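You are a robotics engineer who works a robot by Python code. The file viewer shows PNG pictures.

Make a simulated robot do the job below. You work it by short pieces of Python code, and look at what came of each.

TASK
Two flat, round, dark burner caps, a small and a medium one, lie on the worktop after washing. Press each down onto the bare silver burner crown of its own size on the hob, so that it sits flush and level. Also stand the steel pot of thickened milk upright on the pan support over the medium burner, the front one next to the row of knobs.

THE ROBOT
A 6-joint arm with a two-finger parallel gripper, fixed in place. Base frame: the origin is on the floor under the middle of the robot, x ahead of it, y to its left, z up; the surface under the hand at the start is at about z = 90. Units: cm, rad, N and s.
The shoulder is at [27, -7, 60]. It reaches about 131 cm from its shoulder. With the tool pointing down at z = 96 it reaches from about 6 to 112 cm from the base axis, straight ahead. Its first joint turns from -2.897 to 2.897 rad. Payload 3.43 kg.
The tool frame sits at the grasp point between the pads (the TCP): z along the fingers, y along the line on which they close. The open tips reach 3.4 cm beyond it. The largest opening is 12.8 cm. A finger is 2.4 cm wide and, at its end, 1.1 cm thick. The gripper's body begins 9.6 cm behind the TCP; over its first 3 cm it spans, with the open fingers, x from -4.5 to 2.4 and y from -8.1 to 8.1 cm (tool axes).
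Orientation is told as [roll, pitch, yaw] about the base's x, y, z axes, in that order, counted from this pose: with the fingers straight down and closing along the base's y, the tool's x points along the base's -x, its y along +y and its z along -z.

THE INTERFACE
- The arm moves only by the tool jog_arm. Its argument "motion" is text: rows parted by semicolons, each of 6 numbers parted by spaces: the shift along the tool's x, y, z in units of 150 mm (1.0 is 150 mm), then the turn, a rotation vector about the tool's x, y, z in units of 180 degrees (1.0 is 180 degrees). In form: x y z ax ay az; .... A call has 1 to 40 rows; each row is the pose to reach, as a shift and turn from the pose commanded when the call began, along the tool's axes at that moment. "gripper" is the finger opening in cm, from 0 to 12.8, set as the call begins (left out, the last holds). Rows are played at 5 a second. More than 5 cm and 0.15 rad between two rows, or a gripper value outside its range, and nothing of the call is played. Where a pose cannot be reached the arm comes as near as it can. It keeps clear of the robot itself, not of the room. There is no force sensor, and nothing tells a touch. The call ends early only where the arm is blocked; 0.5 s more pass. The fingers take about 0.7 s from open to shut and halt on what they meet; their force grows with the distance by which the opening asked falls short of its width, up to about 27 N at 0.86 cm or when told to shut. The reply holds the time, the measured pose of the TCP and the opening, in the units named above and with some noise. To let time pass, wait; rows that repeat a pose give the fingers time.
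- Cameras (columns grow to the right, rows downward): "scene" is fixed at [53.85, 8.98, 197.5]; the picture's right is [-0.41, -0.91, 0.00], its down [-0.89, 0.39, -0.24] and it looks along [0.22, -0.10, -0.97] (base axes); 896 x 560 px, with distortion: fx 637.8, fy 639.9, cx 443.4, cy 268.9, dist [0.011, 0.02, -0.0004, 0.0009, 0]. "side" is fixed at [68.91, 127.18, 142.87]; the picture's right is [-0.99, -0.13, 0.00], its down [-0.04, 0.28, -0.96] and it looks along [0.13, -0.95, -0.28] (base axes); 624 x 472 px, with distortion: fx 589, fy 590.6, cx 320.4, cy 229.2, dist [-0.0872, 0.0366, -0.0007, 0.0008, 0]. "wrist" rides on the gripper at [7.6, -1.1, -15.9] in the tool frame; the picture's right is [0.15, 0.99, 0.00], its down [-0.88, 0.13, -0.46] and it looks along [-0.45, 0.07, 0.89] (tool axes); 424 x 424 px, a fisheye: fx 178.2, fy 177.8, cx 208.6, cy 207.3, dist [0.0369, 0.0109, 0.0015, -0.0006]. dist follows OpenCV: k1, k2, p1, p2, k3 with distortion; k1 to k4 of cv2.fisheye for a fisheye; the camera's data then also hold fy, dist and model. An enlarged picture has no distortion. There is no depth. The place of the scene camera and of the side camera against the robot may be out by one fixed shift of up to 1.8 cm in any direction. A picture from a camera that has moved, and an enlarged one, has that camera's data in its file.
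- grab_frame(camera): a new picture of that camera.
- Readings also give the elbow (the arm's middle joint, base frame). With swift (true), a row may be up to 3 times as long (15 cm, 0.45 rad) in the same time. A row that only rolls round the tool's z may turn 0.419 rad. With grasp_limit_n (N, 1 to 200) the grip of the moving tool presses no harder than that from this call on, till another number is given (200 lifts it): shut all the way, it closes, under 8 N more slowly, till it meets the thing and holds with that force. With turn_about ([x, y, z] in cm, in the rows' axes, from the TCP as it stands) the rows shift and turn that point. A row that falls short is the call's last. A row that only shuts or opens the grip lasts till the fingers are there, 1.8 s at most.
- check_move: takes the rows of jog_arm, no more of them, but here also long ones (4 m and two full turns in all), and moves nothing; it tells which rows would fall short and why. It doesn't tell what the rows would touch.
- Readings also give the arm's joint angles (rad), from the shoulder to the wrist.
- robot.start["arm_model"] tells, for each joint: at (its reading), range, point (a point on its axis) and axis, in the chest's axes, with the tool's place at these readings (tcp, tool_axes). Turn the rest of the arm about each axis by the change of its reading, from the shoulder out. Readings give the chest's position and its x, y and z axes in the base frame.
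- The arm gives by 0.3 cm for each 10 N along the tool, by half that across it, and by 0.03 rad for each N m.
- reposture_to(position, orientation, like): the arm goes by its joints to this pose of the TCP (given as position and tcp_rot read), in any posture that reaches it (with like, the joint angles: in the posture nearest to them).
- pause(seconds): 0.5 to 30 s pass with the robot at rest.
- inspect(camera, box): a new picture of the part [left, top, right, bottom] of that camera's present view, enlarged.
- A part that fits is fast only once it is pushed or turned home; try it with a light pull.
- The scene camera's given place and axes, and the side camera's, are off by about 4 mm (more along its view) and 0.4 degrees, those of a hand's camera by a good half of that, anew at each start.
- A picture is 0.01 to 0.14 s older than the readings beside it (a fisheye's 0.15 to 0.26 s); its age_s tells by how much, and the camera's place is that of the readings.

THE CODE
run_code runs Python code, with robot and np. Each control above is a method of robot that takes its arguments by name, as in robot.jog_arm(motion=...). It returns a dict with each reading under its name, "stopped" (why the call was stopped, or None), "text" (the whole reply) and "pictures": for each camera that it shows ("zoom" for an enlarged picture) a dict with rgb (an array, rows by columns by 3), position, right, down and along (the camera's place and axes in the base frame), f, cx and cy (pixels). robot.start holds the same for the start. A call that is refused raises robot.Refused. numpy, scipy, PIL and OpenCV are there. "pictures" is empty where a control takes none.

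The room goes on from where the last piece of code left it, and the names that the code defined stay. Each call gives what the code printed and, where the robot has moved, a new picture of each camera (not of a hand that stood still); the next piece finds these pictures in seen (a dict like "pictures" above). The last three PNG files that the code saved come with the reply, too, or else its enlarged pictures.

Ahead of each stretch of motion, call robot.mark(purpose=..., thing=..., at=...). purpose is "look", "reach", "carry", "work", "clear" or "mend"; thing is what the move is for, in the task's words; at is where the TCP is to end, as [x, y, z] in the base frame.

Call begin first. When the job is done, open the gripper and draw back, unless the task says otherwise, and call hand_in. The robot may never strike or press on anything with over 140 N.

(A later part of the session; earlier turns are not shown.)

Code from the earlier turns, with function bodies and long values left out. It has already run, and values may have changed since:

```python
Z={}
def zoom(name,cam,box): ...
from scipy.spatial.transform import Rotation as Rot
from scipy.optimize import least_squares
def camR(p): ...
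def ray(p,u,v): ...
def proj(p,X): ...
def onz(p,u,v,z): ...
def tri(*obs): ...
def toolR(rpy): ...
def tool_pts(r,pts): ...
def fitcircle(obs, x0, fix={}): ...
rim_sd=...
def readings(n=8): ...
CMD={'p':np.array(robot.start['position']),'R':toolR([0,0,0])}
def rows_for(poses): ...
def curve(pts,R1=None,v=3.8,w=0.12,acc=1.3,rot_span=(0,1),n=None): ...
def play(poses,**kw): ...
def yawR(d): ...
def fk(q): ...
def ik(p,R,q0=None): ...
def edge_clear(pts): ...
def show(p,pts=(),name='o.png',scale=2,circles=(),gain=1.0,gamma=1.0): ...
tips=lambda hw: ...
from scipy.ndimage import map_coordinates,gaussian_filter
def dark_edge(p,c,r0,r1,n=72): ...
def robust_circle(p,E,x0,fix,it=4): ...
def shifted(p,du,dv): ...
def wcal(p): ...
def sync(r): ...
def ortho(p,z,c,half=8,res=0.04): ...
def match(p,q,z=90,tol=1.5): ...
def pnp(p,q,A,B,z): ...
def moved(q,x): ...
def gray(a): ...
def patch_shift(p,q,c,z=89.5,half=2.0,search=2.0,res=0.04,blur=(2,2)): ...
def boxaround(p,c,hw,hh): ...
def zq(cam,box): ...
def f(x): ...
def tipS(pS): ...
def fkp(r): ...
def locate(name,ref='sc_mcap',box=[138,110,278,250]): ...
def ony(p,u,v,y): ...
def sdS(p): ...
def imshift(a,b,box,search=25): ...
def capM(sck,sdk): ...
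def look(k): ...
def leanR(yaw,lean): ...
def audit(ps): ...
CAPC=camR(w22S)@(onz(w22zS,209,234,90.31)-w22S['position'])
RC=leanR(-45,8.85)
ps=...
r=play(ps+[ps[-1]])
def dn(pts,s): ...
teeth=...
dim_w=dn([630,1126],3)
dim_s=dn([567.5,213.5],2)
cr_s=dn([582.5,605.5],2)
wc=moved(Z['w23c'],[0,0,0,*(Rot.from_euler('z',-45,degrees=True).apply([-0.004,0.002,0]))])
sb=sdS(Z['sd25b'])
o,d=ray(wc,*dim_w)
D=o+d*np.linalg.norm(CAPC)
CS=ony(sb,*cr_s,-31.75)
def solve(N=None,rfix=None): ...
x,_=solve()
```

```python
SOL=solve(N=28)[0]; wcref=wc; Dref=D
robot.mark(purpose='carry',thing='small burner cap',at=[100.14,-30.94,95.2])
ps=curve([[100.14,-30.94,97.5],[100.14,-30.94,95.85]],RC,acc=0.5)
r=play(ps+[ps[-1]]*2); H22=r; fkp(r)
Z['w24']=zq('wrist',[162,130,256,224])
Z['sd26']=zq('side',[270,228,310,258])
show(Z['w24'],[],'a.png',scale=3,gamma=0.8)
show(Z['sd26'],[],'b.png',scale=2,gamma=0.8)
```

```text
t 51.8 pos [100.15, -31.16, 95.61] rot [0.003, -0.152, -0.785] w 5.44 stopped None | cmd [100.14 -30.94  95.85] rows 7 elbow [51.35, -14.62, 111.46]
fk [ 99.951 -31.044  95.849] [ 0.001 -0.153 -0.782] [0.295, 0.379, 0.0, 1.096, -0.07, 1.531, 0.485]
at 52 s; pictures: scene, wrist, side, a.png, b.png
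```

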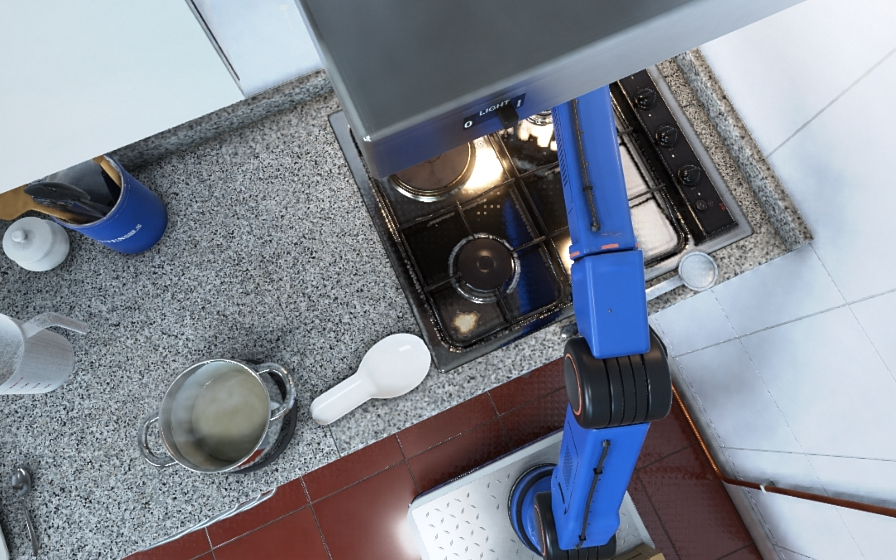

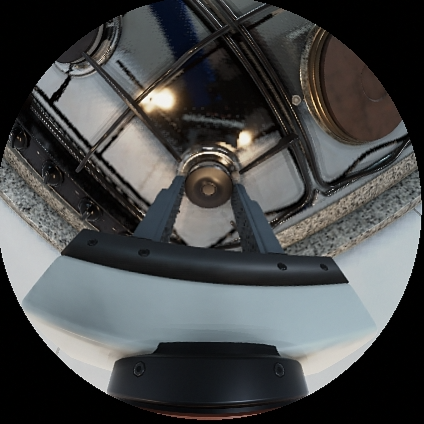

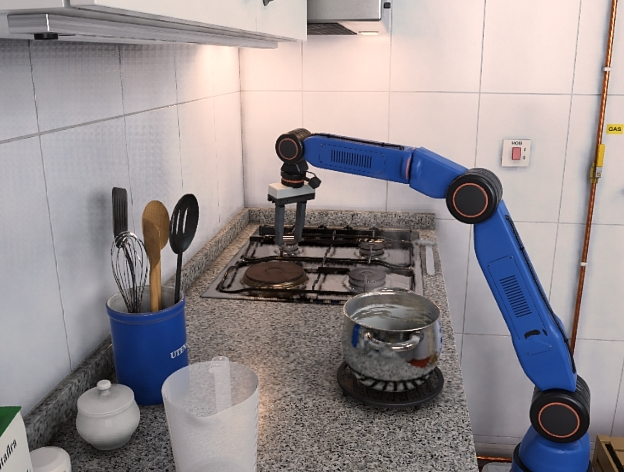

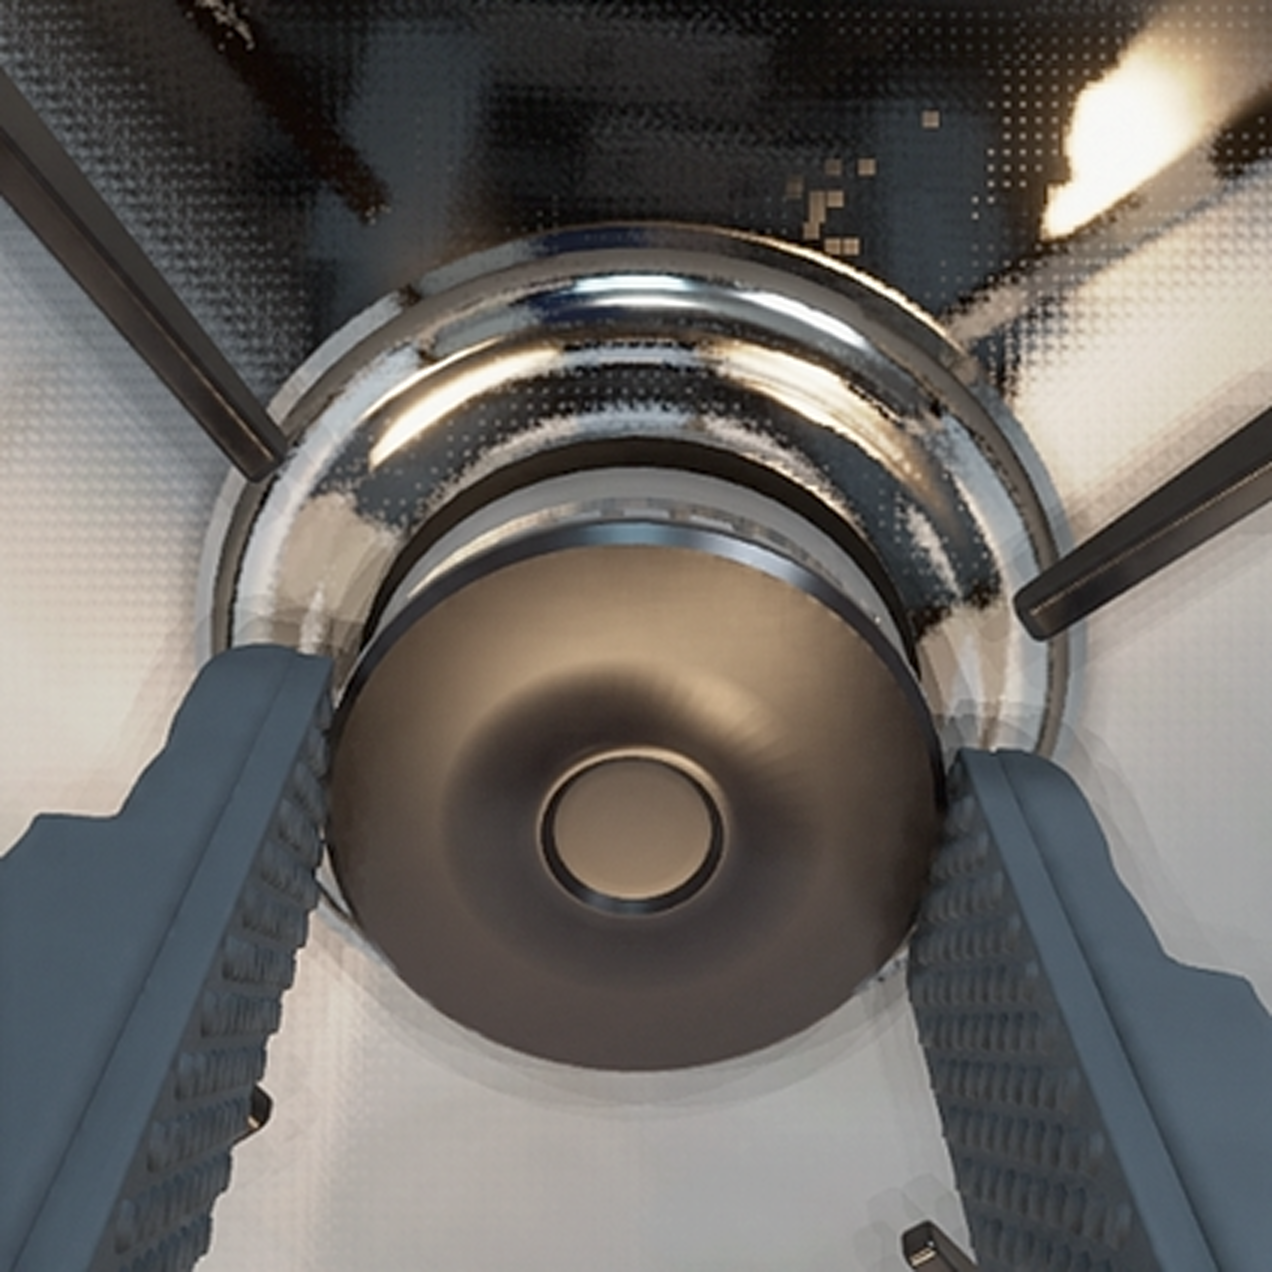

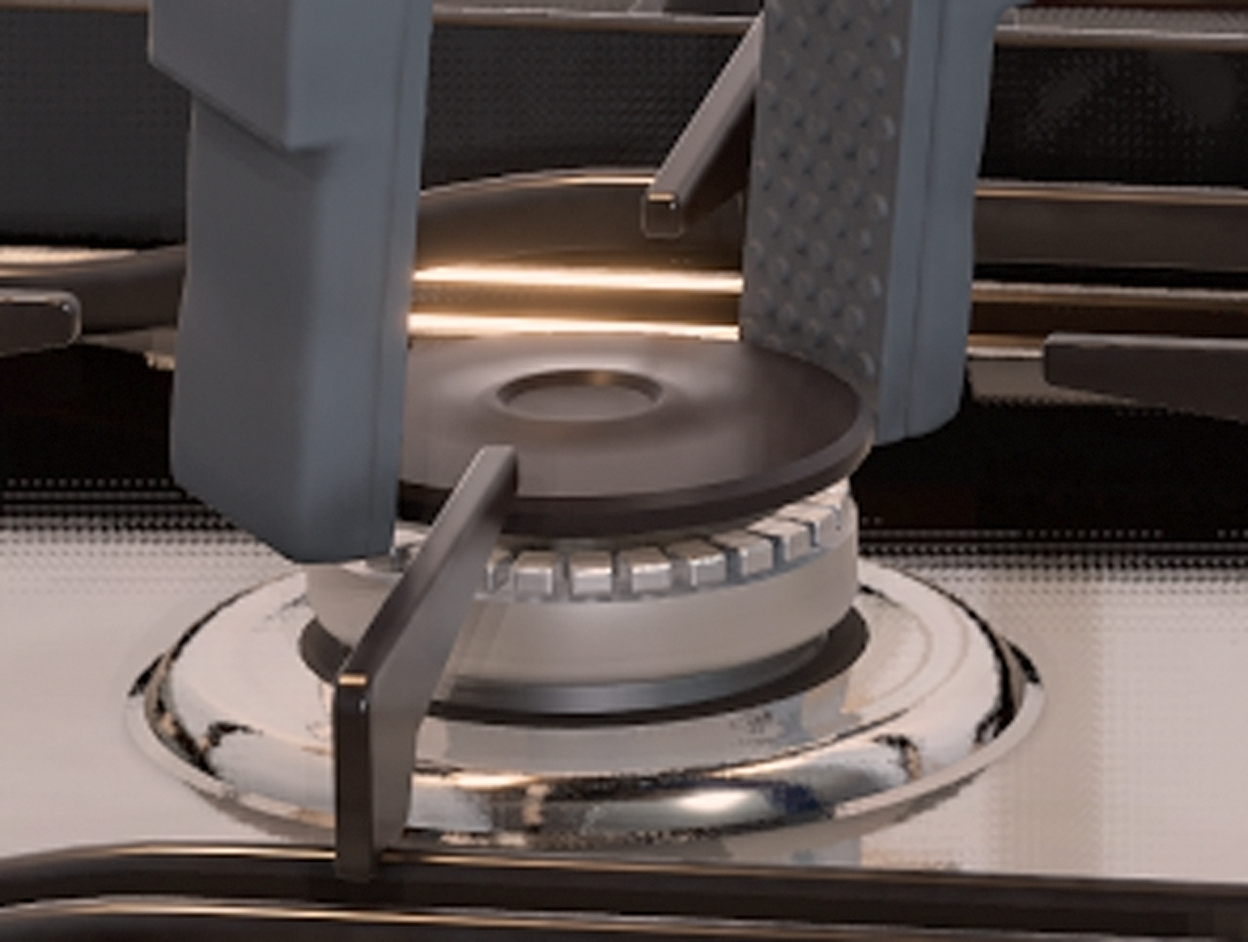

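```python
def radial_edge(p,C,r0,r1,angs,sign=-1):
    g=gaussian_filter(gray(p['rgb']),0.8); out=[]
    for a in angs:
        rr=np.arange(r0,r1,0.004); uv=proj(p,np.c_[C[0]+rr*np.cos(a),C[1]+rr*np.sin(a),np.full(len(rr),C[2])])
        v=map_coordinates(g,[uv[:,1],uv[:,0]],order=1); i=np.argmax(sign*np.gradient(gaussian_filter(np.log(v+15),2))); out.append(uv[i])
    return np.array(out)
Cref=Dref+SOL[:3]; angs=np.radians(np.linspace(85,185,21))
Eref=radial_edge(wcref,Cref+[0,0,-0.9],2.55,2.82,angs)
def resid(p,E,C): return np.array([np.linalg.norm(onz(p,u,v,C[2])[:2]-C[:2]) for u,v in E])
s=least_squares(lambda x:resid(wcref,Eref,Cref+[0,0,x[0]])-x[1],[-0.9,2.68],loss='soft_l1',f_scale=0.01); dzb,rb=s.x; print('body edge',s.x,np.std(s.fun))
def small_off(wk,sk,dim_w,dim_s,guess):
    wc=moved(Z[wk],[0,0,0,*(Rot.from_euler('z',-45,degrees=True).apply([-0.004,0.002,0]))]); sb=sdS(Z[sk])
    o,d=ray(wc,*dim_w); D=o+d*np.linalg.norm(CAPC); off=np.array(guess,float)
    for _ in range(2):
        E=radial_edge(wc,D+off+[0,0,dzb],rb-0.14,rb+0.14,angs)
        f=lambda x:np.r_[(resid(wc,E,D+x+[0,0,dzb])-rb)/0.02,(proj(sb,CS-x)[0]-dim_s)/sb['f']*170/0.012]
        s=least_squares(f,off,loss='soft_l1'); off=s.x
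    show(wc,E,'a.png',scale=3,gamma=0.8,circles=[[*(D+off+[0,0,dzb]),rb]])
    return off,s.fun
print(small_off('w24','sd26',dn([632,836],3),dn([580.5,395],2),[0,0,-0.95]))
```

```text
body edge [-1.055  2.674] 0.004031020869044489
(array([ 0.009, -0.013, -0.943]), array([ 0.061,  0.259,  0.257,  0.055,  0.053,  0.05 ,  0.448, -0.155, -0.359,  0.238, -0.366, -0.371, -0.576, -0.181,  0.213,  0.207, -0.2  ,
       -0.007, -0.014, -0.222, -0.23 ,  1.111,  0.211]))
at 52 s; pictures: a.png
```

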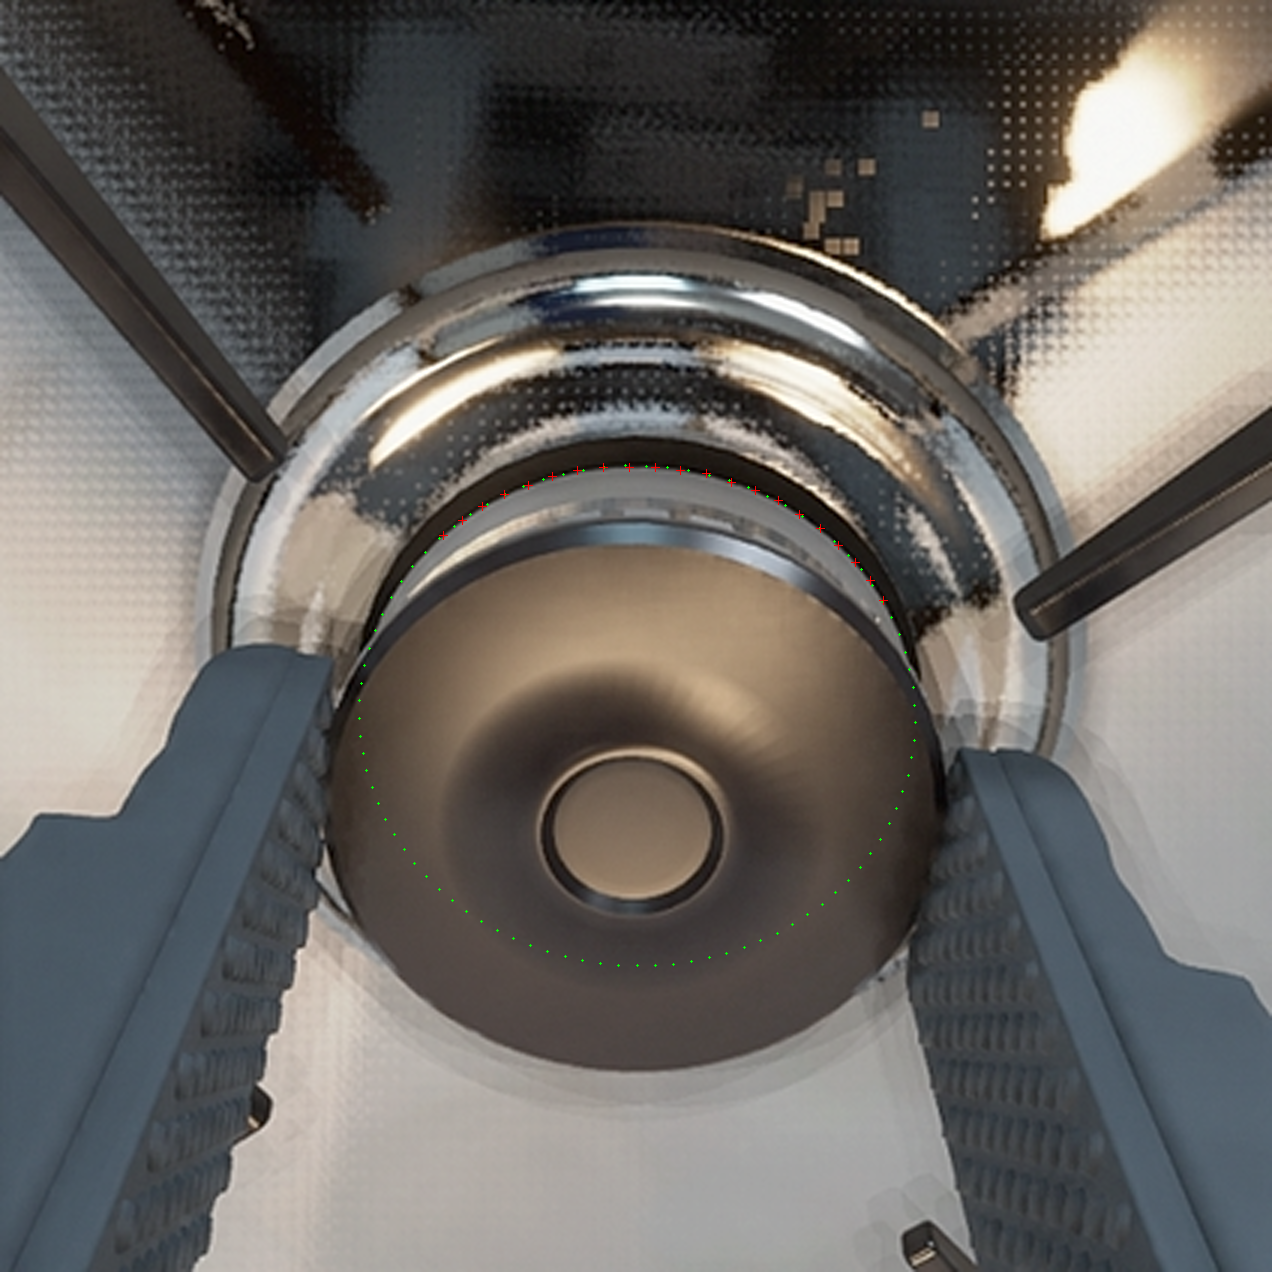

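```python
robot.mark(purpose='carry',thing='small burner cap',at=[100.14,-30.95,95.2])
ps=[(np.array([100.145,-30.95,z]),RC) for z in (95.7,95.45,95.2,95.1,95.1)]
r=play(ps); H23=r; fkp(r)
Z['w25']=zq('wrist',[162,130,256,224])
Z['sd27']=zq('side',[270,228,310,258])
print(imshift(Z['sd26'],Z['sd27'],(262,180,345,215),40))
show(Z['sd27'],[],'b.png',scale=2,gamma=0.8)
```

```text
t 52.9 pos [100.15, -31.2, 95.18] rot [0.004, -0.154, -0.784] w 5.44 stopped None | cmd [100.145 -30.95   95.1  ] rows 5 elbow [50.84, -14.16, 111.29]
fk [ 99.876 -31.02   95.556] [ 0.003 -0.156 -0.784] [0.295, 0.374, 0.0, 1.11, -0.07, 1.518, 0.487]
(5.0, 18.73, 0.99)
at 53 s; pictures: scene, wrist, side, b.png
```

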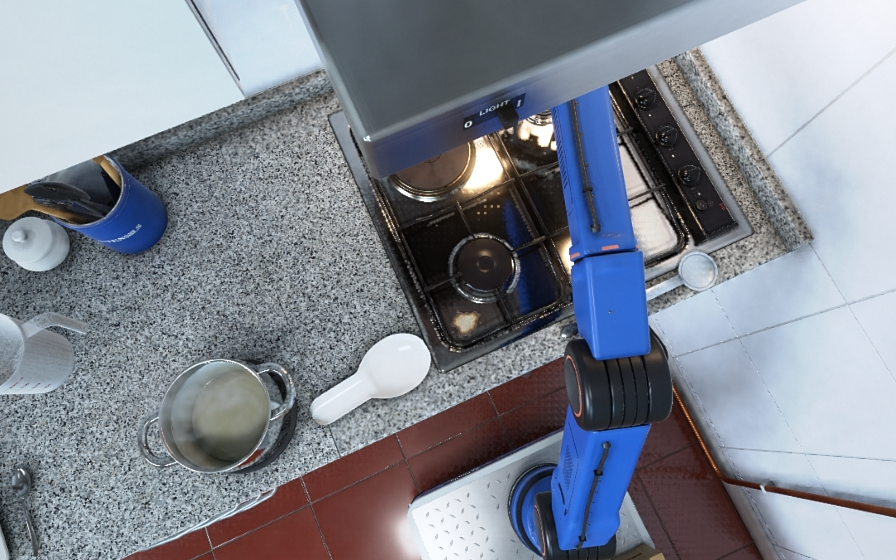

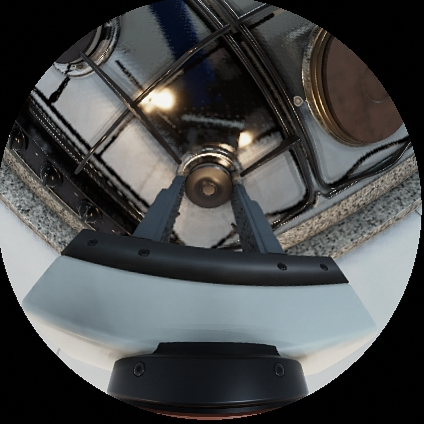

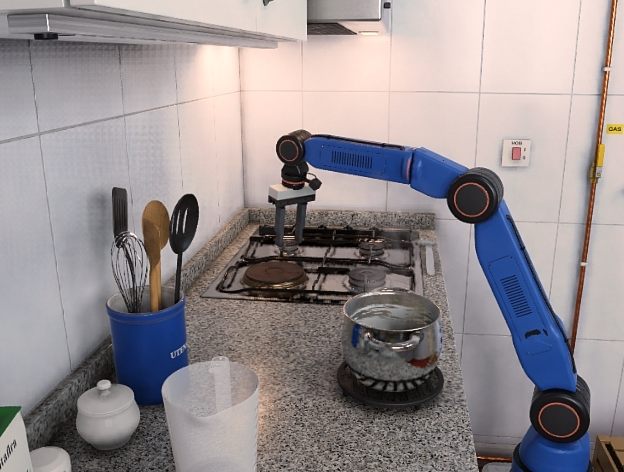

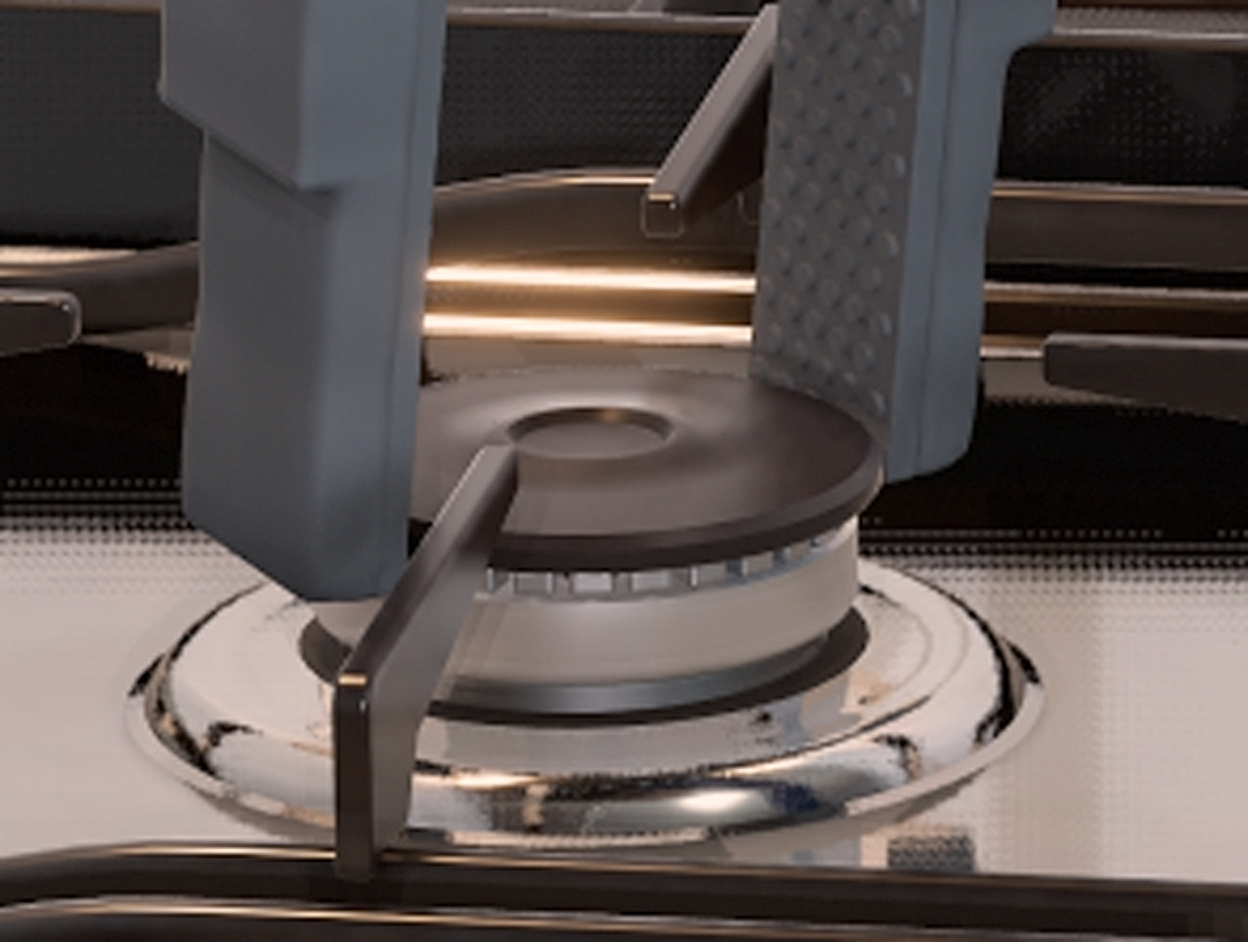

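```python
robot.mark(purpose='work',thing='small burner cap',at=[100.7,-31.5,96.1])
r=play([(np.array([100.145,-30.95,95.25]),RC)],gripper=6.7)
Z['sd28']=zq('side',[270,228,310,258]); print(imshift(Z['sd27'],Z['sd28'],(262,198,345,235),20))
r=play([(np.array(p),RC) for p in ([100.2,-31.0,95.8],[100.5,-31.3,96.7],[100.7,-31.5,97.1])])
r=play([(CMD['p'],CMD['R'])],gripper=1.6)
r=play([(np.array([100.7,-31.5,z]),RC) for z in (96.65,96.1,95.5,95.0,94.9,94.9)]); fkp(r)
Z['w26']=zq('wrist',[162,130,256,224])
Z['sd29']=zq('side',[270,228,310,258])
show(Z['sd29'],[],'b.png',scale=2,gamma=0.8); show(Z['w26'],[],'a.png',scale=2,gamma=0.8)
```

```text
t 53.7 pos [100.05, -31.13, 94.81] rot [0.002, -0.151, -0.792] w 6.64 stopped None | cmd [100.145 -30.95   95.25 ] rows 1 elbow [50.84, -14.16, 111.29]
(0.36, 0.06, 1.0)
t 54.8 pos [100.65, -31.64, 96.77] rot [0.002, -0.151, -0.792] w 6.64 stopped None | cmd [100.7 -31.5  97.1] rows 3 elbow [52.15, -14.74, 110.92]
t 55.8 pos [100.62, -31.62, 96.76] rot [0.003, -0.147, -0.792] w 1.6 stopped None | cmd [100.7 -31.5  97.1] rows 1 elbow [52.15, -14.74, 110.92]
t 57.0 pos [100.51, -31.58, 95.91] rot [0.004, -0.157, -0.789] w 1.6 stopped None | cmd [100.7 -31.5  94.9] rows 6 elbow [51.83, -14.53, 111.32]
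fk [100.379 -31.469  96.242] [ 0.003 -0.159 -0.791] [0.298, 0.389, 0.0, 1.073, -0.072, 1.538, 0.49]
at 57 s; pictures: scene, wrist, side, b.png, a.png
```

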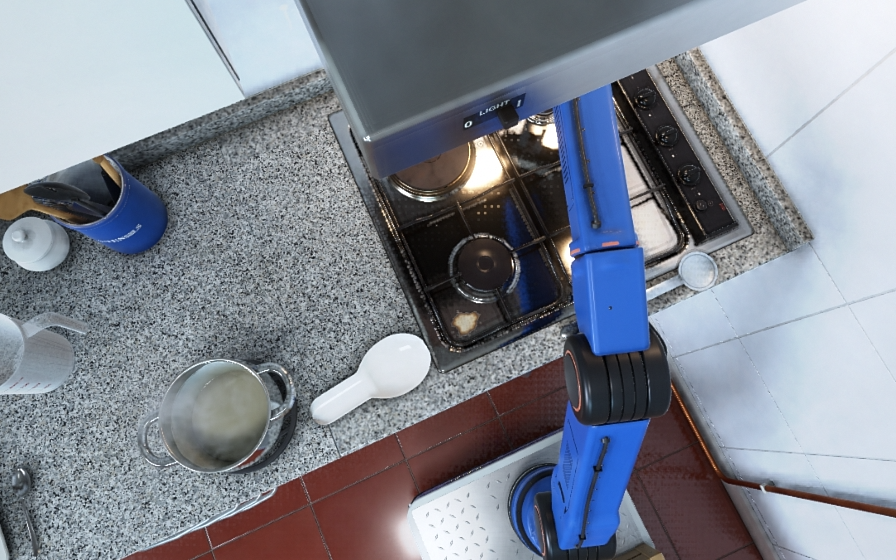

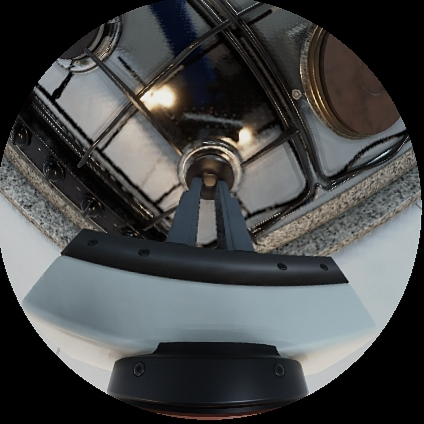

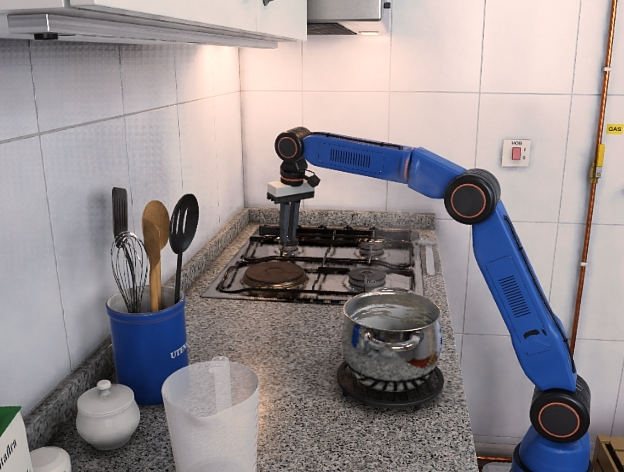

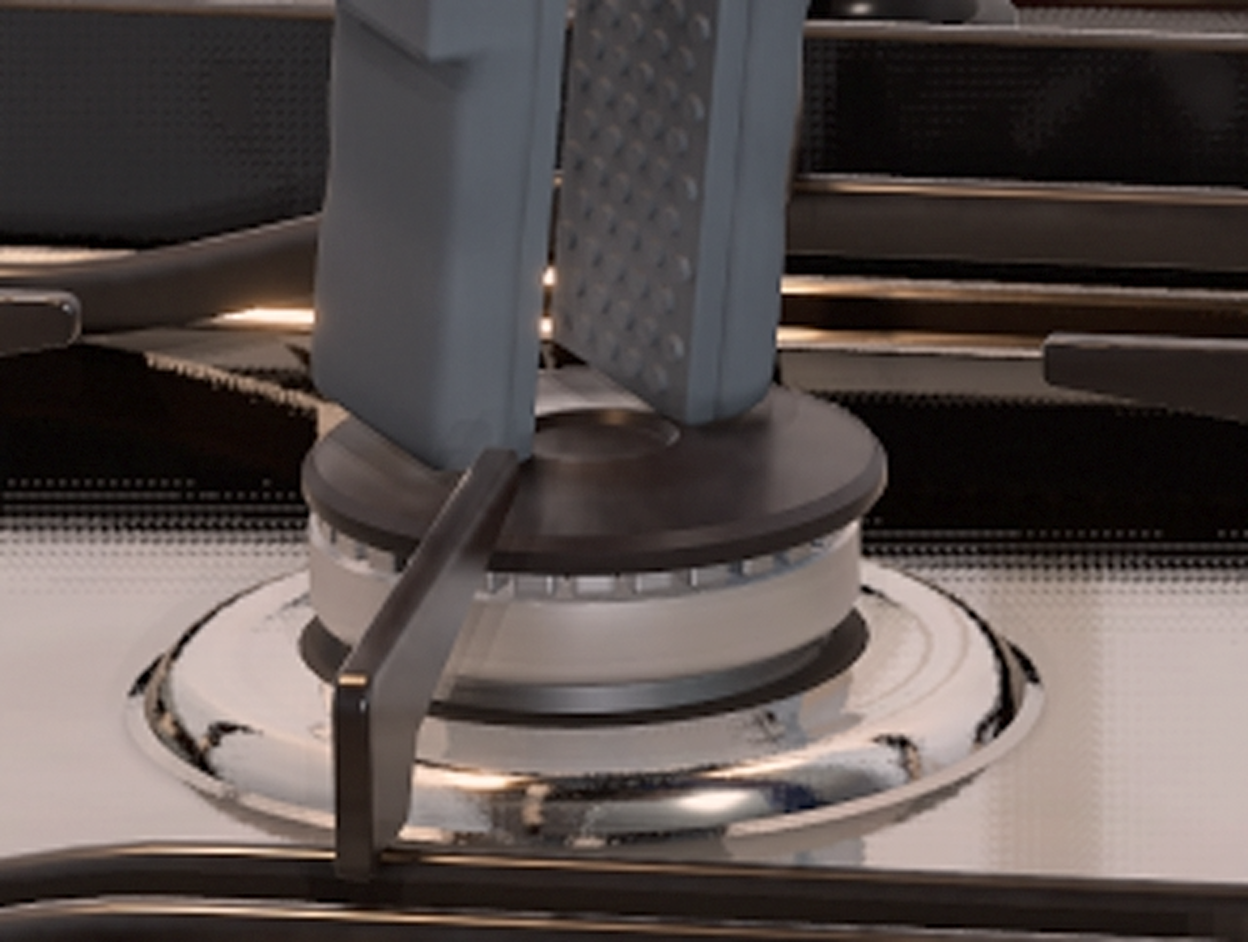

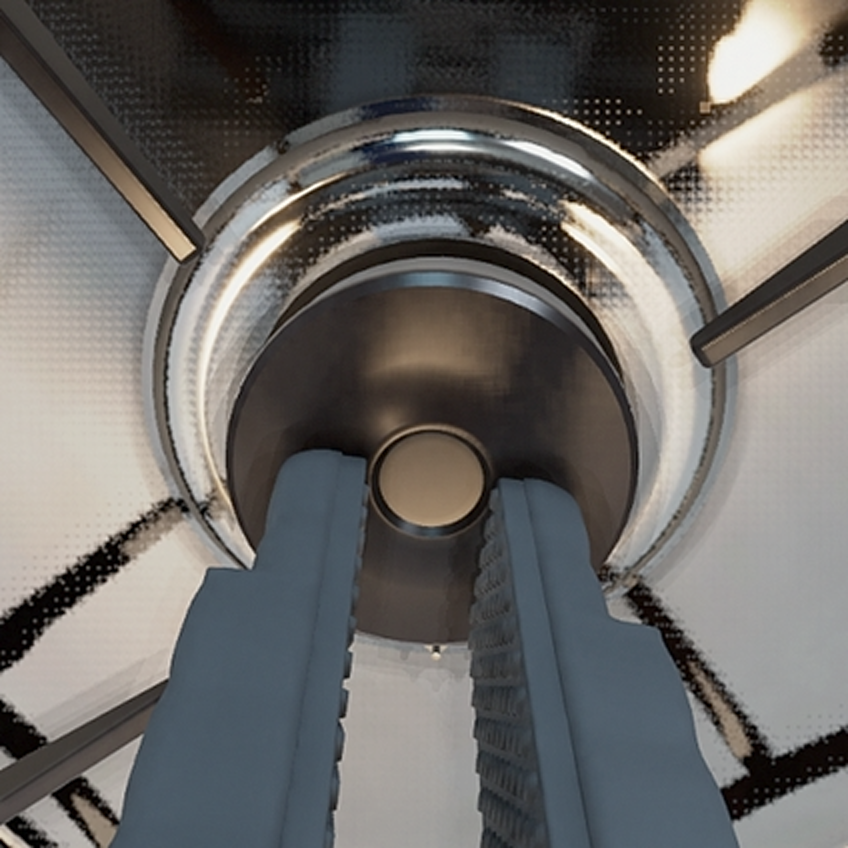

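```python
zoom('sd_pot3','side',[330,285,455,410]); zoom('sc_pot3','scene',[125,345,315,485])
rim_sc2=[(199,300),(215,215),(262,135),(340,73),(440,51),(520,62),(590,105),(635,180),(653,270),(640,350),(595,425),(520,485),(420,513),(330,501),(250,450),(212,380)]
POT,e=fitcircle([(Z['sc_pot3'],rim_sc2),(sdS(Z['sd_pot']),rim_sd)],[69,38,103,8]); print(POT,e)
sp=sdS(Z['sd_pot3'])
show(sp,[],'a.png',scale=2,gamma=0.8,circles=[POT])
show(Z['sc_pot3'],[],'b.png',scale=1,gamma=0.8,circles=[POT])
```

```text
sd_pot3 {'position': array([ 68.91, 127.18, 142.87]), 'right': array([-0.991, -0.132,  0.   ]), 'down': array([-0.037,  0.28 , -0.959]), 'along': array([ 0.127, -0.951, -0.282]), 'f': 2186.8, 'cx': 41.2, 'cy': -207.0, 'age_s': 0.123, 'rgb': (471, 624, 3)}
sc_pot3 {'position': array([ 53.85,   8.98, 197.5 ]), 'right': array([-0.406, -0.914,  0.   ]), 'down': array([-0.886,  0.394, -0.242]), 'along': array([ 0.222, -0.099, -0.97 ]), 'f': 2576.3, 'cx': 1348.2, 'cy': -305.9, 'age_s': 0.123, 'rgb': (563, 896, 3)}
[ 69.119  38.16  103.354   8.079] 0.06165207413753329
at 57 s; pictures: a.png, b.png
```

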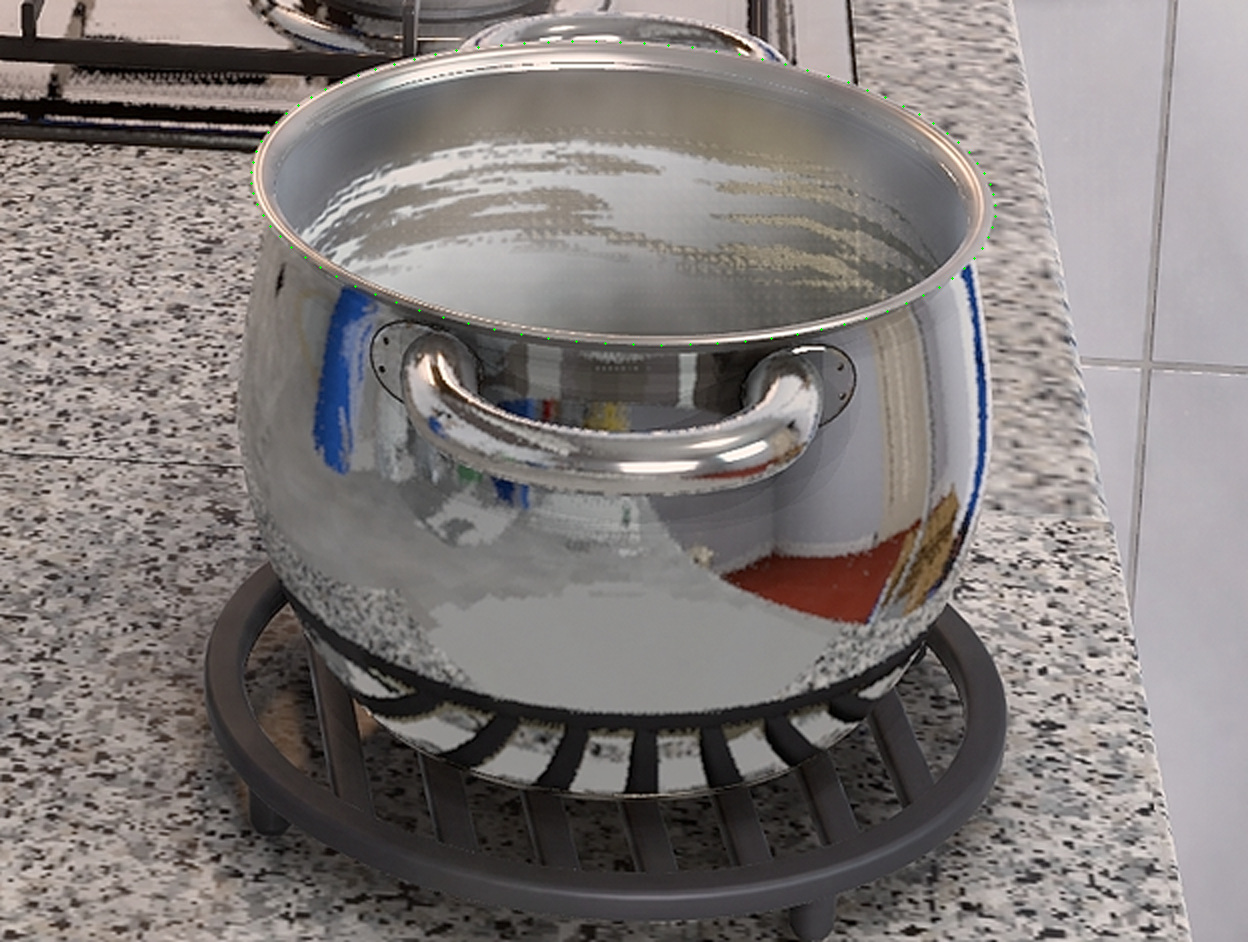

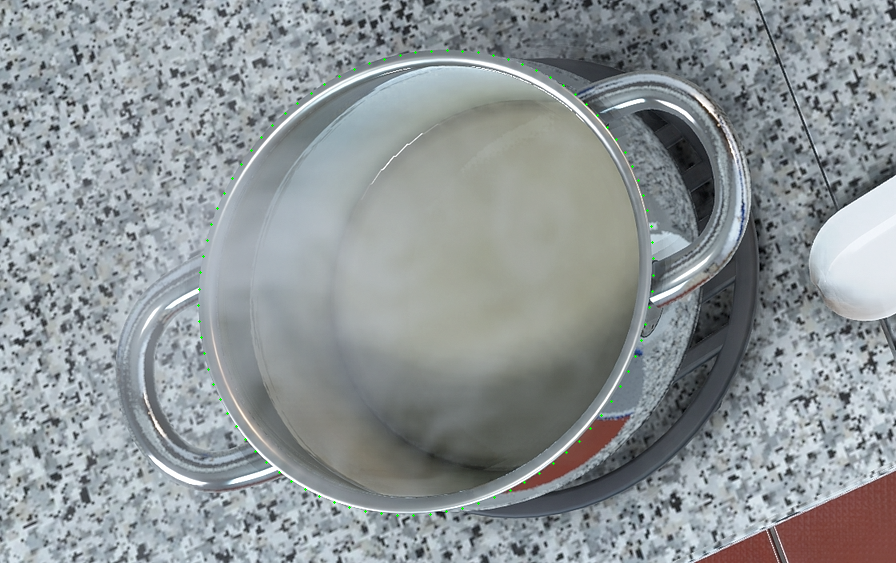

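```python
sil=dn([(262,235),(250,300),(241,370),(239,420),(244,480),(258,535),(280,580),(305,630),(350,690),(400,738),(470,772),(540,792),(620,799),(700,795),(760,782),(830,750),(890,700),(930,640),(958,590),(978,540),(990,470),(993,400),(990,330),(986,260)],2)
from scipy.interpolate import splprep,splev
tck,_=splprep(sil.T,s=6); SIL=np.array(splev(np.linspace(0,1,300),tck)).T
for z in np.arange(103,90.4,-0.75):
    d=np.array([np.linalg.norm(onz(sp,u,v,z)[:2]-POT[:2]) for u,v in SIL]); print(round(z,2),round(d[:150].min(),2),round(d[150:].min(),2))
milk2=[(331,290),(340,235),(372,184),(420,135),(480,107),(540,101),(345,360),(385,420),(440,458),(490,469)]
for z in (91,92,93,94,95,96): print('milk',z,fitcircle([(Z['sc_pot3'],milk2)],[66,35,z,7],{2:z}))
triv_sc=[(757,260),(755,330),(725,410),(670,470),(590,508),(520,517),(560,58),(610,68)]
triv_sd=dn([(206,660),(225,595),(260,568),(990,645),(1007,720),(960,820),(820,880),(620,900),(400,860),(260,780)],2)
print('trivet',fitcircle([(Z['sc_pot3'],triv_sc),(sp,triv_sd)],[69,38,91,9.5]))
print('handle',tri((Z['sc_pot3'],135,410),(sp,*dn([620,462],2))))
```

```text
103.0 8.16 8.13
102.25 7.85 7.95
101.5 7.87 8.02
100.75 7.99 8.12
100.0 8.1 8.19
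99.25 8.2 8.26
98.5 8.28 8.3
97.75 8.31 8.31
97.0 8.28 8.27
96.25 8.18 8.19
95.5 8.01 8.05
94.75 7.75 7.83
94.0 7.43 7.53
93.25 7.04 7.17
92.5 6.58 6.72
91.75 6.0 6.08
91.0 4.91 4.91
milk 91 (array([69.579, 38.86 , 91.   ,  7.217]), np.float64(0.0748376422546071))
milk 92 (array([69.431, 38.579, 92.   ,  7.149]), np.float64(0.07413494138836813))
milk 93 (array([69.284, 38.299, 93.   ,  7.082]), np.float64(0.07343224052212738))
milk 94 (array([69.136, 38.018, 94.   ,  7.014]), np.float64(0.07272953965588498))
milk 95 (array([68.988, 37.738, 95.   ,  6.946]), np.float64(0.07202683878965163))
milk 96 (array([68.841, 37.457, 96.   ,  6.878]), np.float64(0.07132413792340864))
trivet (array([69.076, 38.014, 91.105,  9.09 ]), np.float64(0.11203860532283012))
handle (array([ 68.989,  49.436, 102.394]), [0.13, 0.13])
at 57 s; pictures: none, as the robot has not moved
```

```python
robot.mark(purpose='clear',thing='small burner cap',at=[100.5,-31.3,99])
r=play([(np.array(p),RC) for p in ([100.7,-31.5,96.3],[100.6,-31.4,98.0],[100.4,-31.1,99.2])])
Z['w27']=zq('wrist',[172,125,256,209]); Z['sd30']=zq('side',[270,228,310,258])
def potR(t): return Rot.from_euler('y',t,degrees=True).as_matrix()@yawR(-90)
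RP=potR(2.4)
hov=np.array([62.27,37.9,109.0])
ps=curve([[97,-26,104],[72,15,111],[62.4,36.5,111],hov],RP,rot_span=(0.05,0.85),v=4.3)
audit(ps); print(robot.check_move(motion=rows_for(ps))['text'])
robot.mark(purpose='reach',thing='steel pot of thickened milk',at=[61.97,37.9,101.5])
r=play(ps+[ps[-1]],gripper=4.2); H30=r; fkp(r)
zoom('w30','wrist',[130,90,340,300])
zoom('sd31','side',[400,260,470,340])
show(Z['sd30'],[],'a.png',scale=2,gamma=0.8); show(Z['w30'],[],'b.png',scale=2,gamma=0.9); show(Z['sd31'],[],'c.png',scale=2)
```

```text
t 58.1 pos [100.45, -31.13, 98.75] rot [0.003, -0.148, -0.794] w 1.6 stopped None | cmd [100.4 -31.1  99.2] rows 3 elbow [52.3, -14.59, 110.78]
[100.133 -30.697  99.558] tip z 96.2 edge 13.6 q5 1.62 0.0
[ 99.292 -29.405 100.496] tip z 97.1 edge 14.4 q5 1.63 0.0
[ 97.824 -27.102 101.755] tip z 98.4 edge 15.6 q5 1.64 0.0
[ 95.806 -23.887 103.08 ] tip z 99.7 edge 17.3 q5 1.66 0.0
[ 93.702 -20.5   104.186] tip z 100.8 edge 18.9 q5 1.68 0.0
[ 91.585 -17.071 105.12 ] tip z 101.7 edge 20.3 q5 1.70 0.0
[ 89.461 -13.615 105.932] tip z 102.6 edge 21.6 q5 1.72 0.0
[ 87.334 -10.14  106.653] tip z 103.3 edge 22.8 q5 1.75 0.0
[ 85.203  -6.653 107.3  ] tip z 103.9 edge 23.9 q5 1.77 0.0
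[ 83.076  -3.155 107.894] tip z 104.5 edge 24.8 q5 1.80 0.0
[ 80.966   0.359 108.46 ] tip z 105.1 edge 25.6 q5 1.82 0.0
[ 78.878   3.89  108.995] tip z 105.6 edge 26.2 q5 1.84 0.0
[ 76.816   7.442 109.493] tip z 106.1 edge 26.6 q5 1.86 0.0
[ 74.785  11.019 109.946] tip z 106.5 edge 27.0 q5 1.88 0.0
[ 72.795  14.623 110.345] tip z 106.9 edge 27.1 q5 1.90 0.0
[ 70.856  18.264 110.673] tip z 107.3 edge 27.2 q5 1.91 0.0
[ 68.988  21.948 110.905] tip z 107.5 edge 27.1 q5 1.91 0.0
[ 67.227  25.69  111.   ] tip z 107.6 edge 26.8 q5 1.91 0.0
[ 65.555  29.473 110.929] tip z 107.5 edge 26.5 q5 1.91 0.0
[ 63.979  33.162 110.643] tip z 107.2 edge 26.2 q5 1.91 0.0
[ 62.882  35.91  110.116] tip z 106.7 edge 25.9 q5 1.90 0.0
[ 62.355  37.478 109.416] tip z 106.0 edge 25.8 q5 1.89 0.0
[ 62.27  37.9  109.  ] tip z 105.6 edge 25.8 q5 1.88 0.0
every row is in reach
t 63.8 pos [62.54, 37.77, 108.89] rot [-0.046, 0.002, -1.569] w 4.25 stopped None | cmd [ 62.27  37.9  109.  ] rows 24 elbow [34.54, 2.37, 116.16]
fk [ 62.273  37.724 109.158] [-0.042  0.004 -1.57 ] [-0.887, 0.134, 0.0, 1.15, 0.037, 1.881, 2.468]
w30 {'position': array([ 62.06,  45.28, 124.92]), 'right': array([ 0.988,  0.146, -0.042]), 'down': array([ 0.15 , -0.882,  0.446]), 'along': array([ 0.028, -0.448, -0.894]), 'f': 262.1, 'cx': 146.6, 'cy': 243.6, 'age_s': 0.253, 'rgb': (424, 424, 3)}
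sd31 {'position': array([ 68.91, 127.18, 142.87]), 'right': array([-0.991, -0.132,  0.   ]), 'down': array([-0.037,  0.28 , -0.959]), 'along': array([ 0.127, -0.951, -0.282]), 'f': 3440.0, 'cx': -361.4, 'cy': -179.8, 'age_s': 0.111, 'rgb': (471, 624, 3)}
at 64 s; pictures: scene, wrist, side, a.png, b.png, c.png
```

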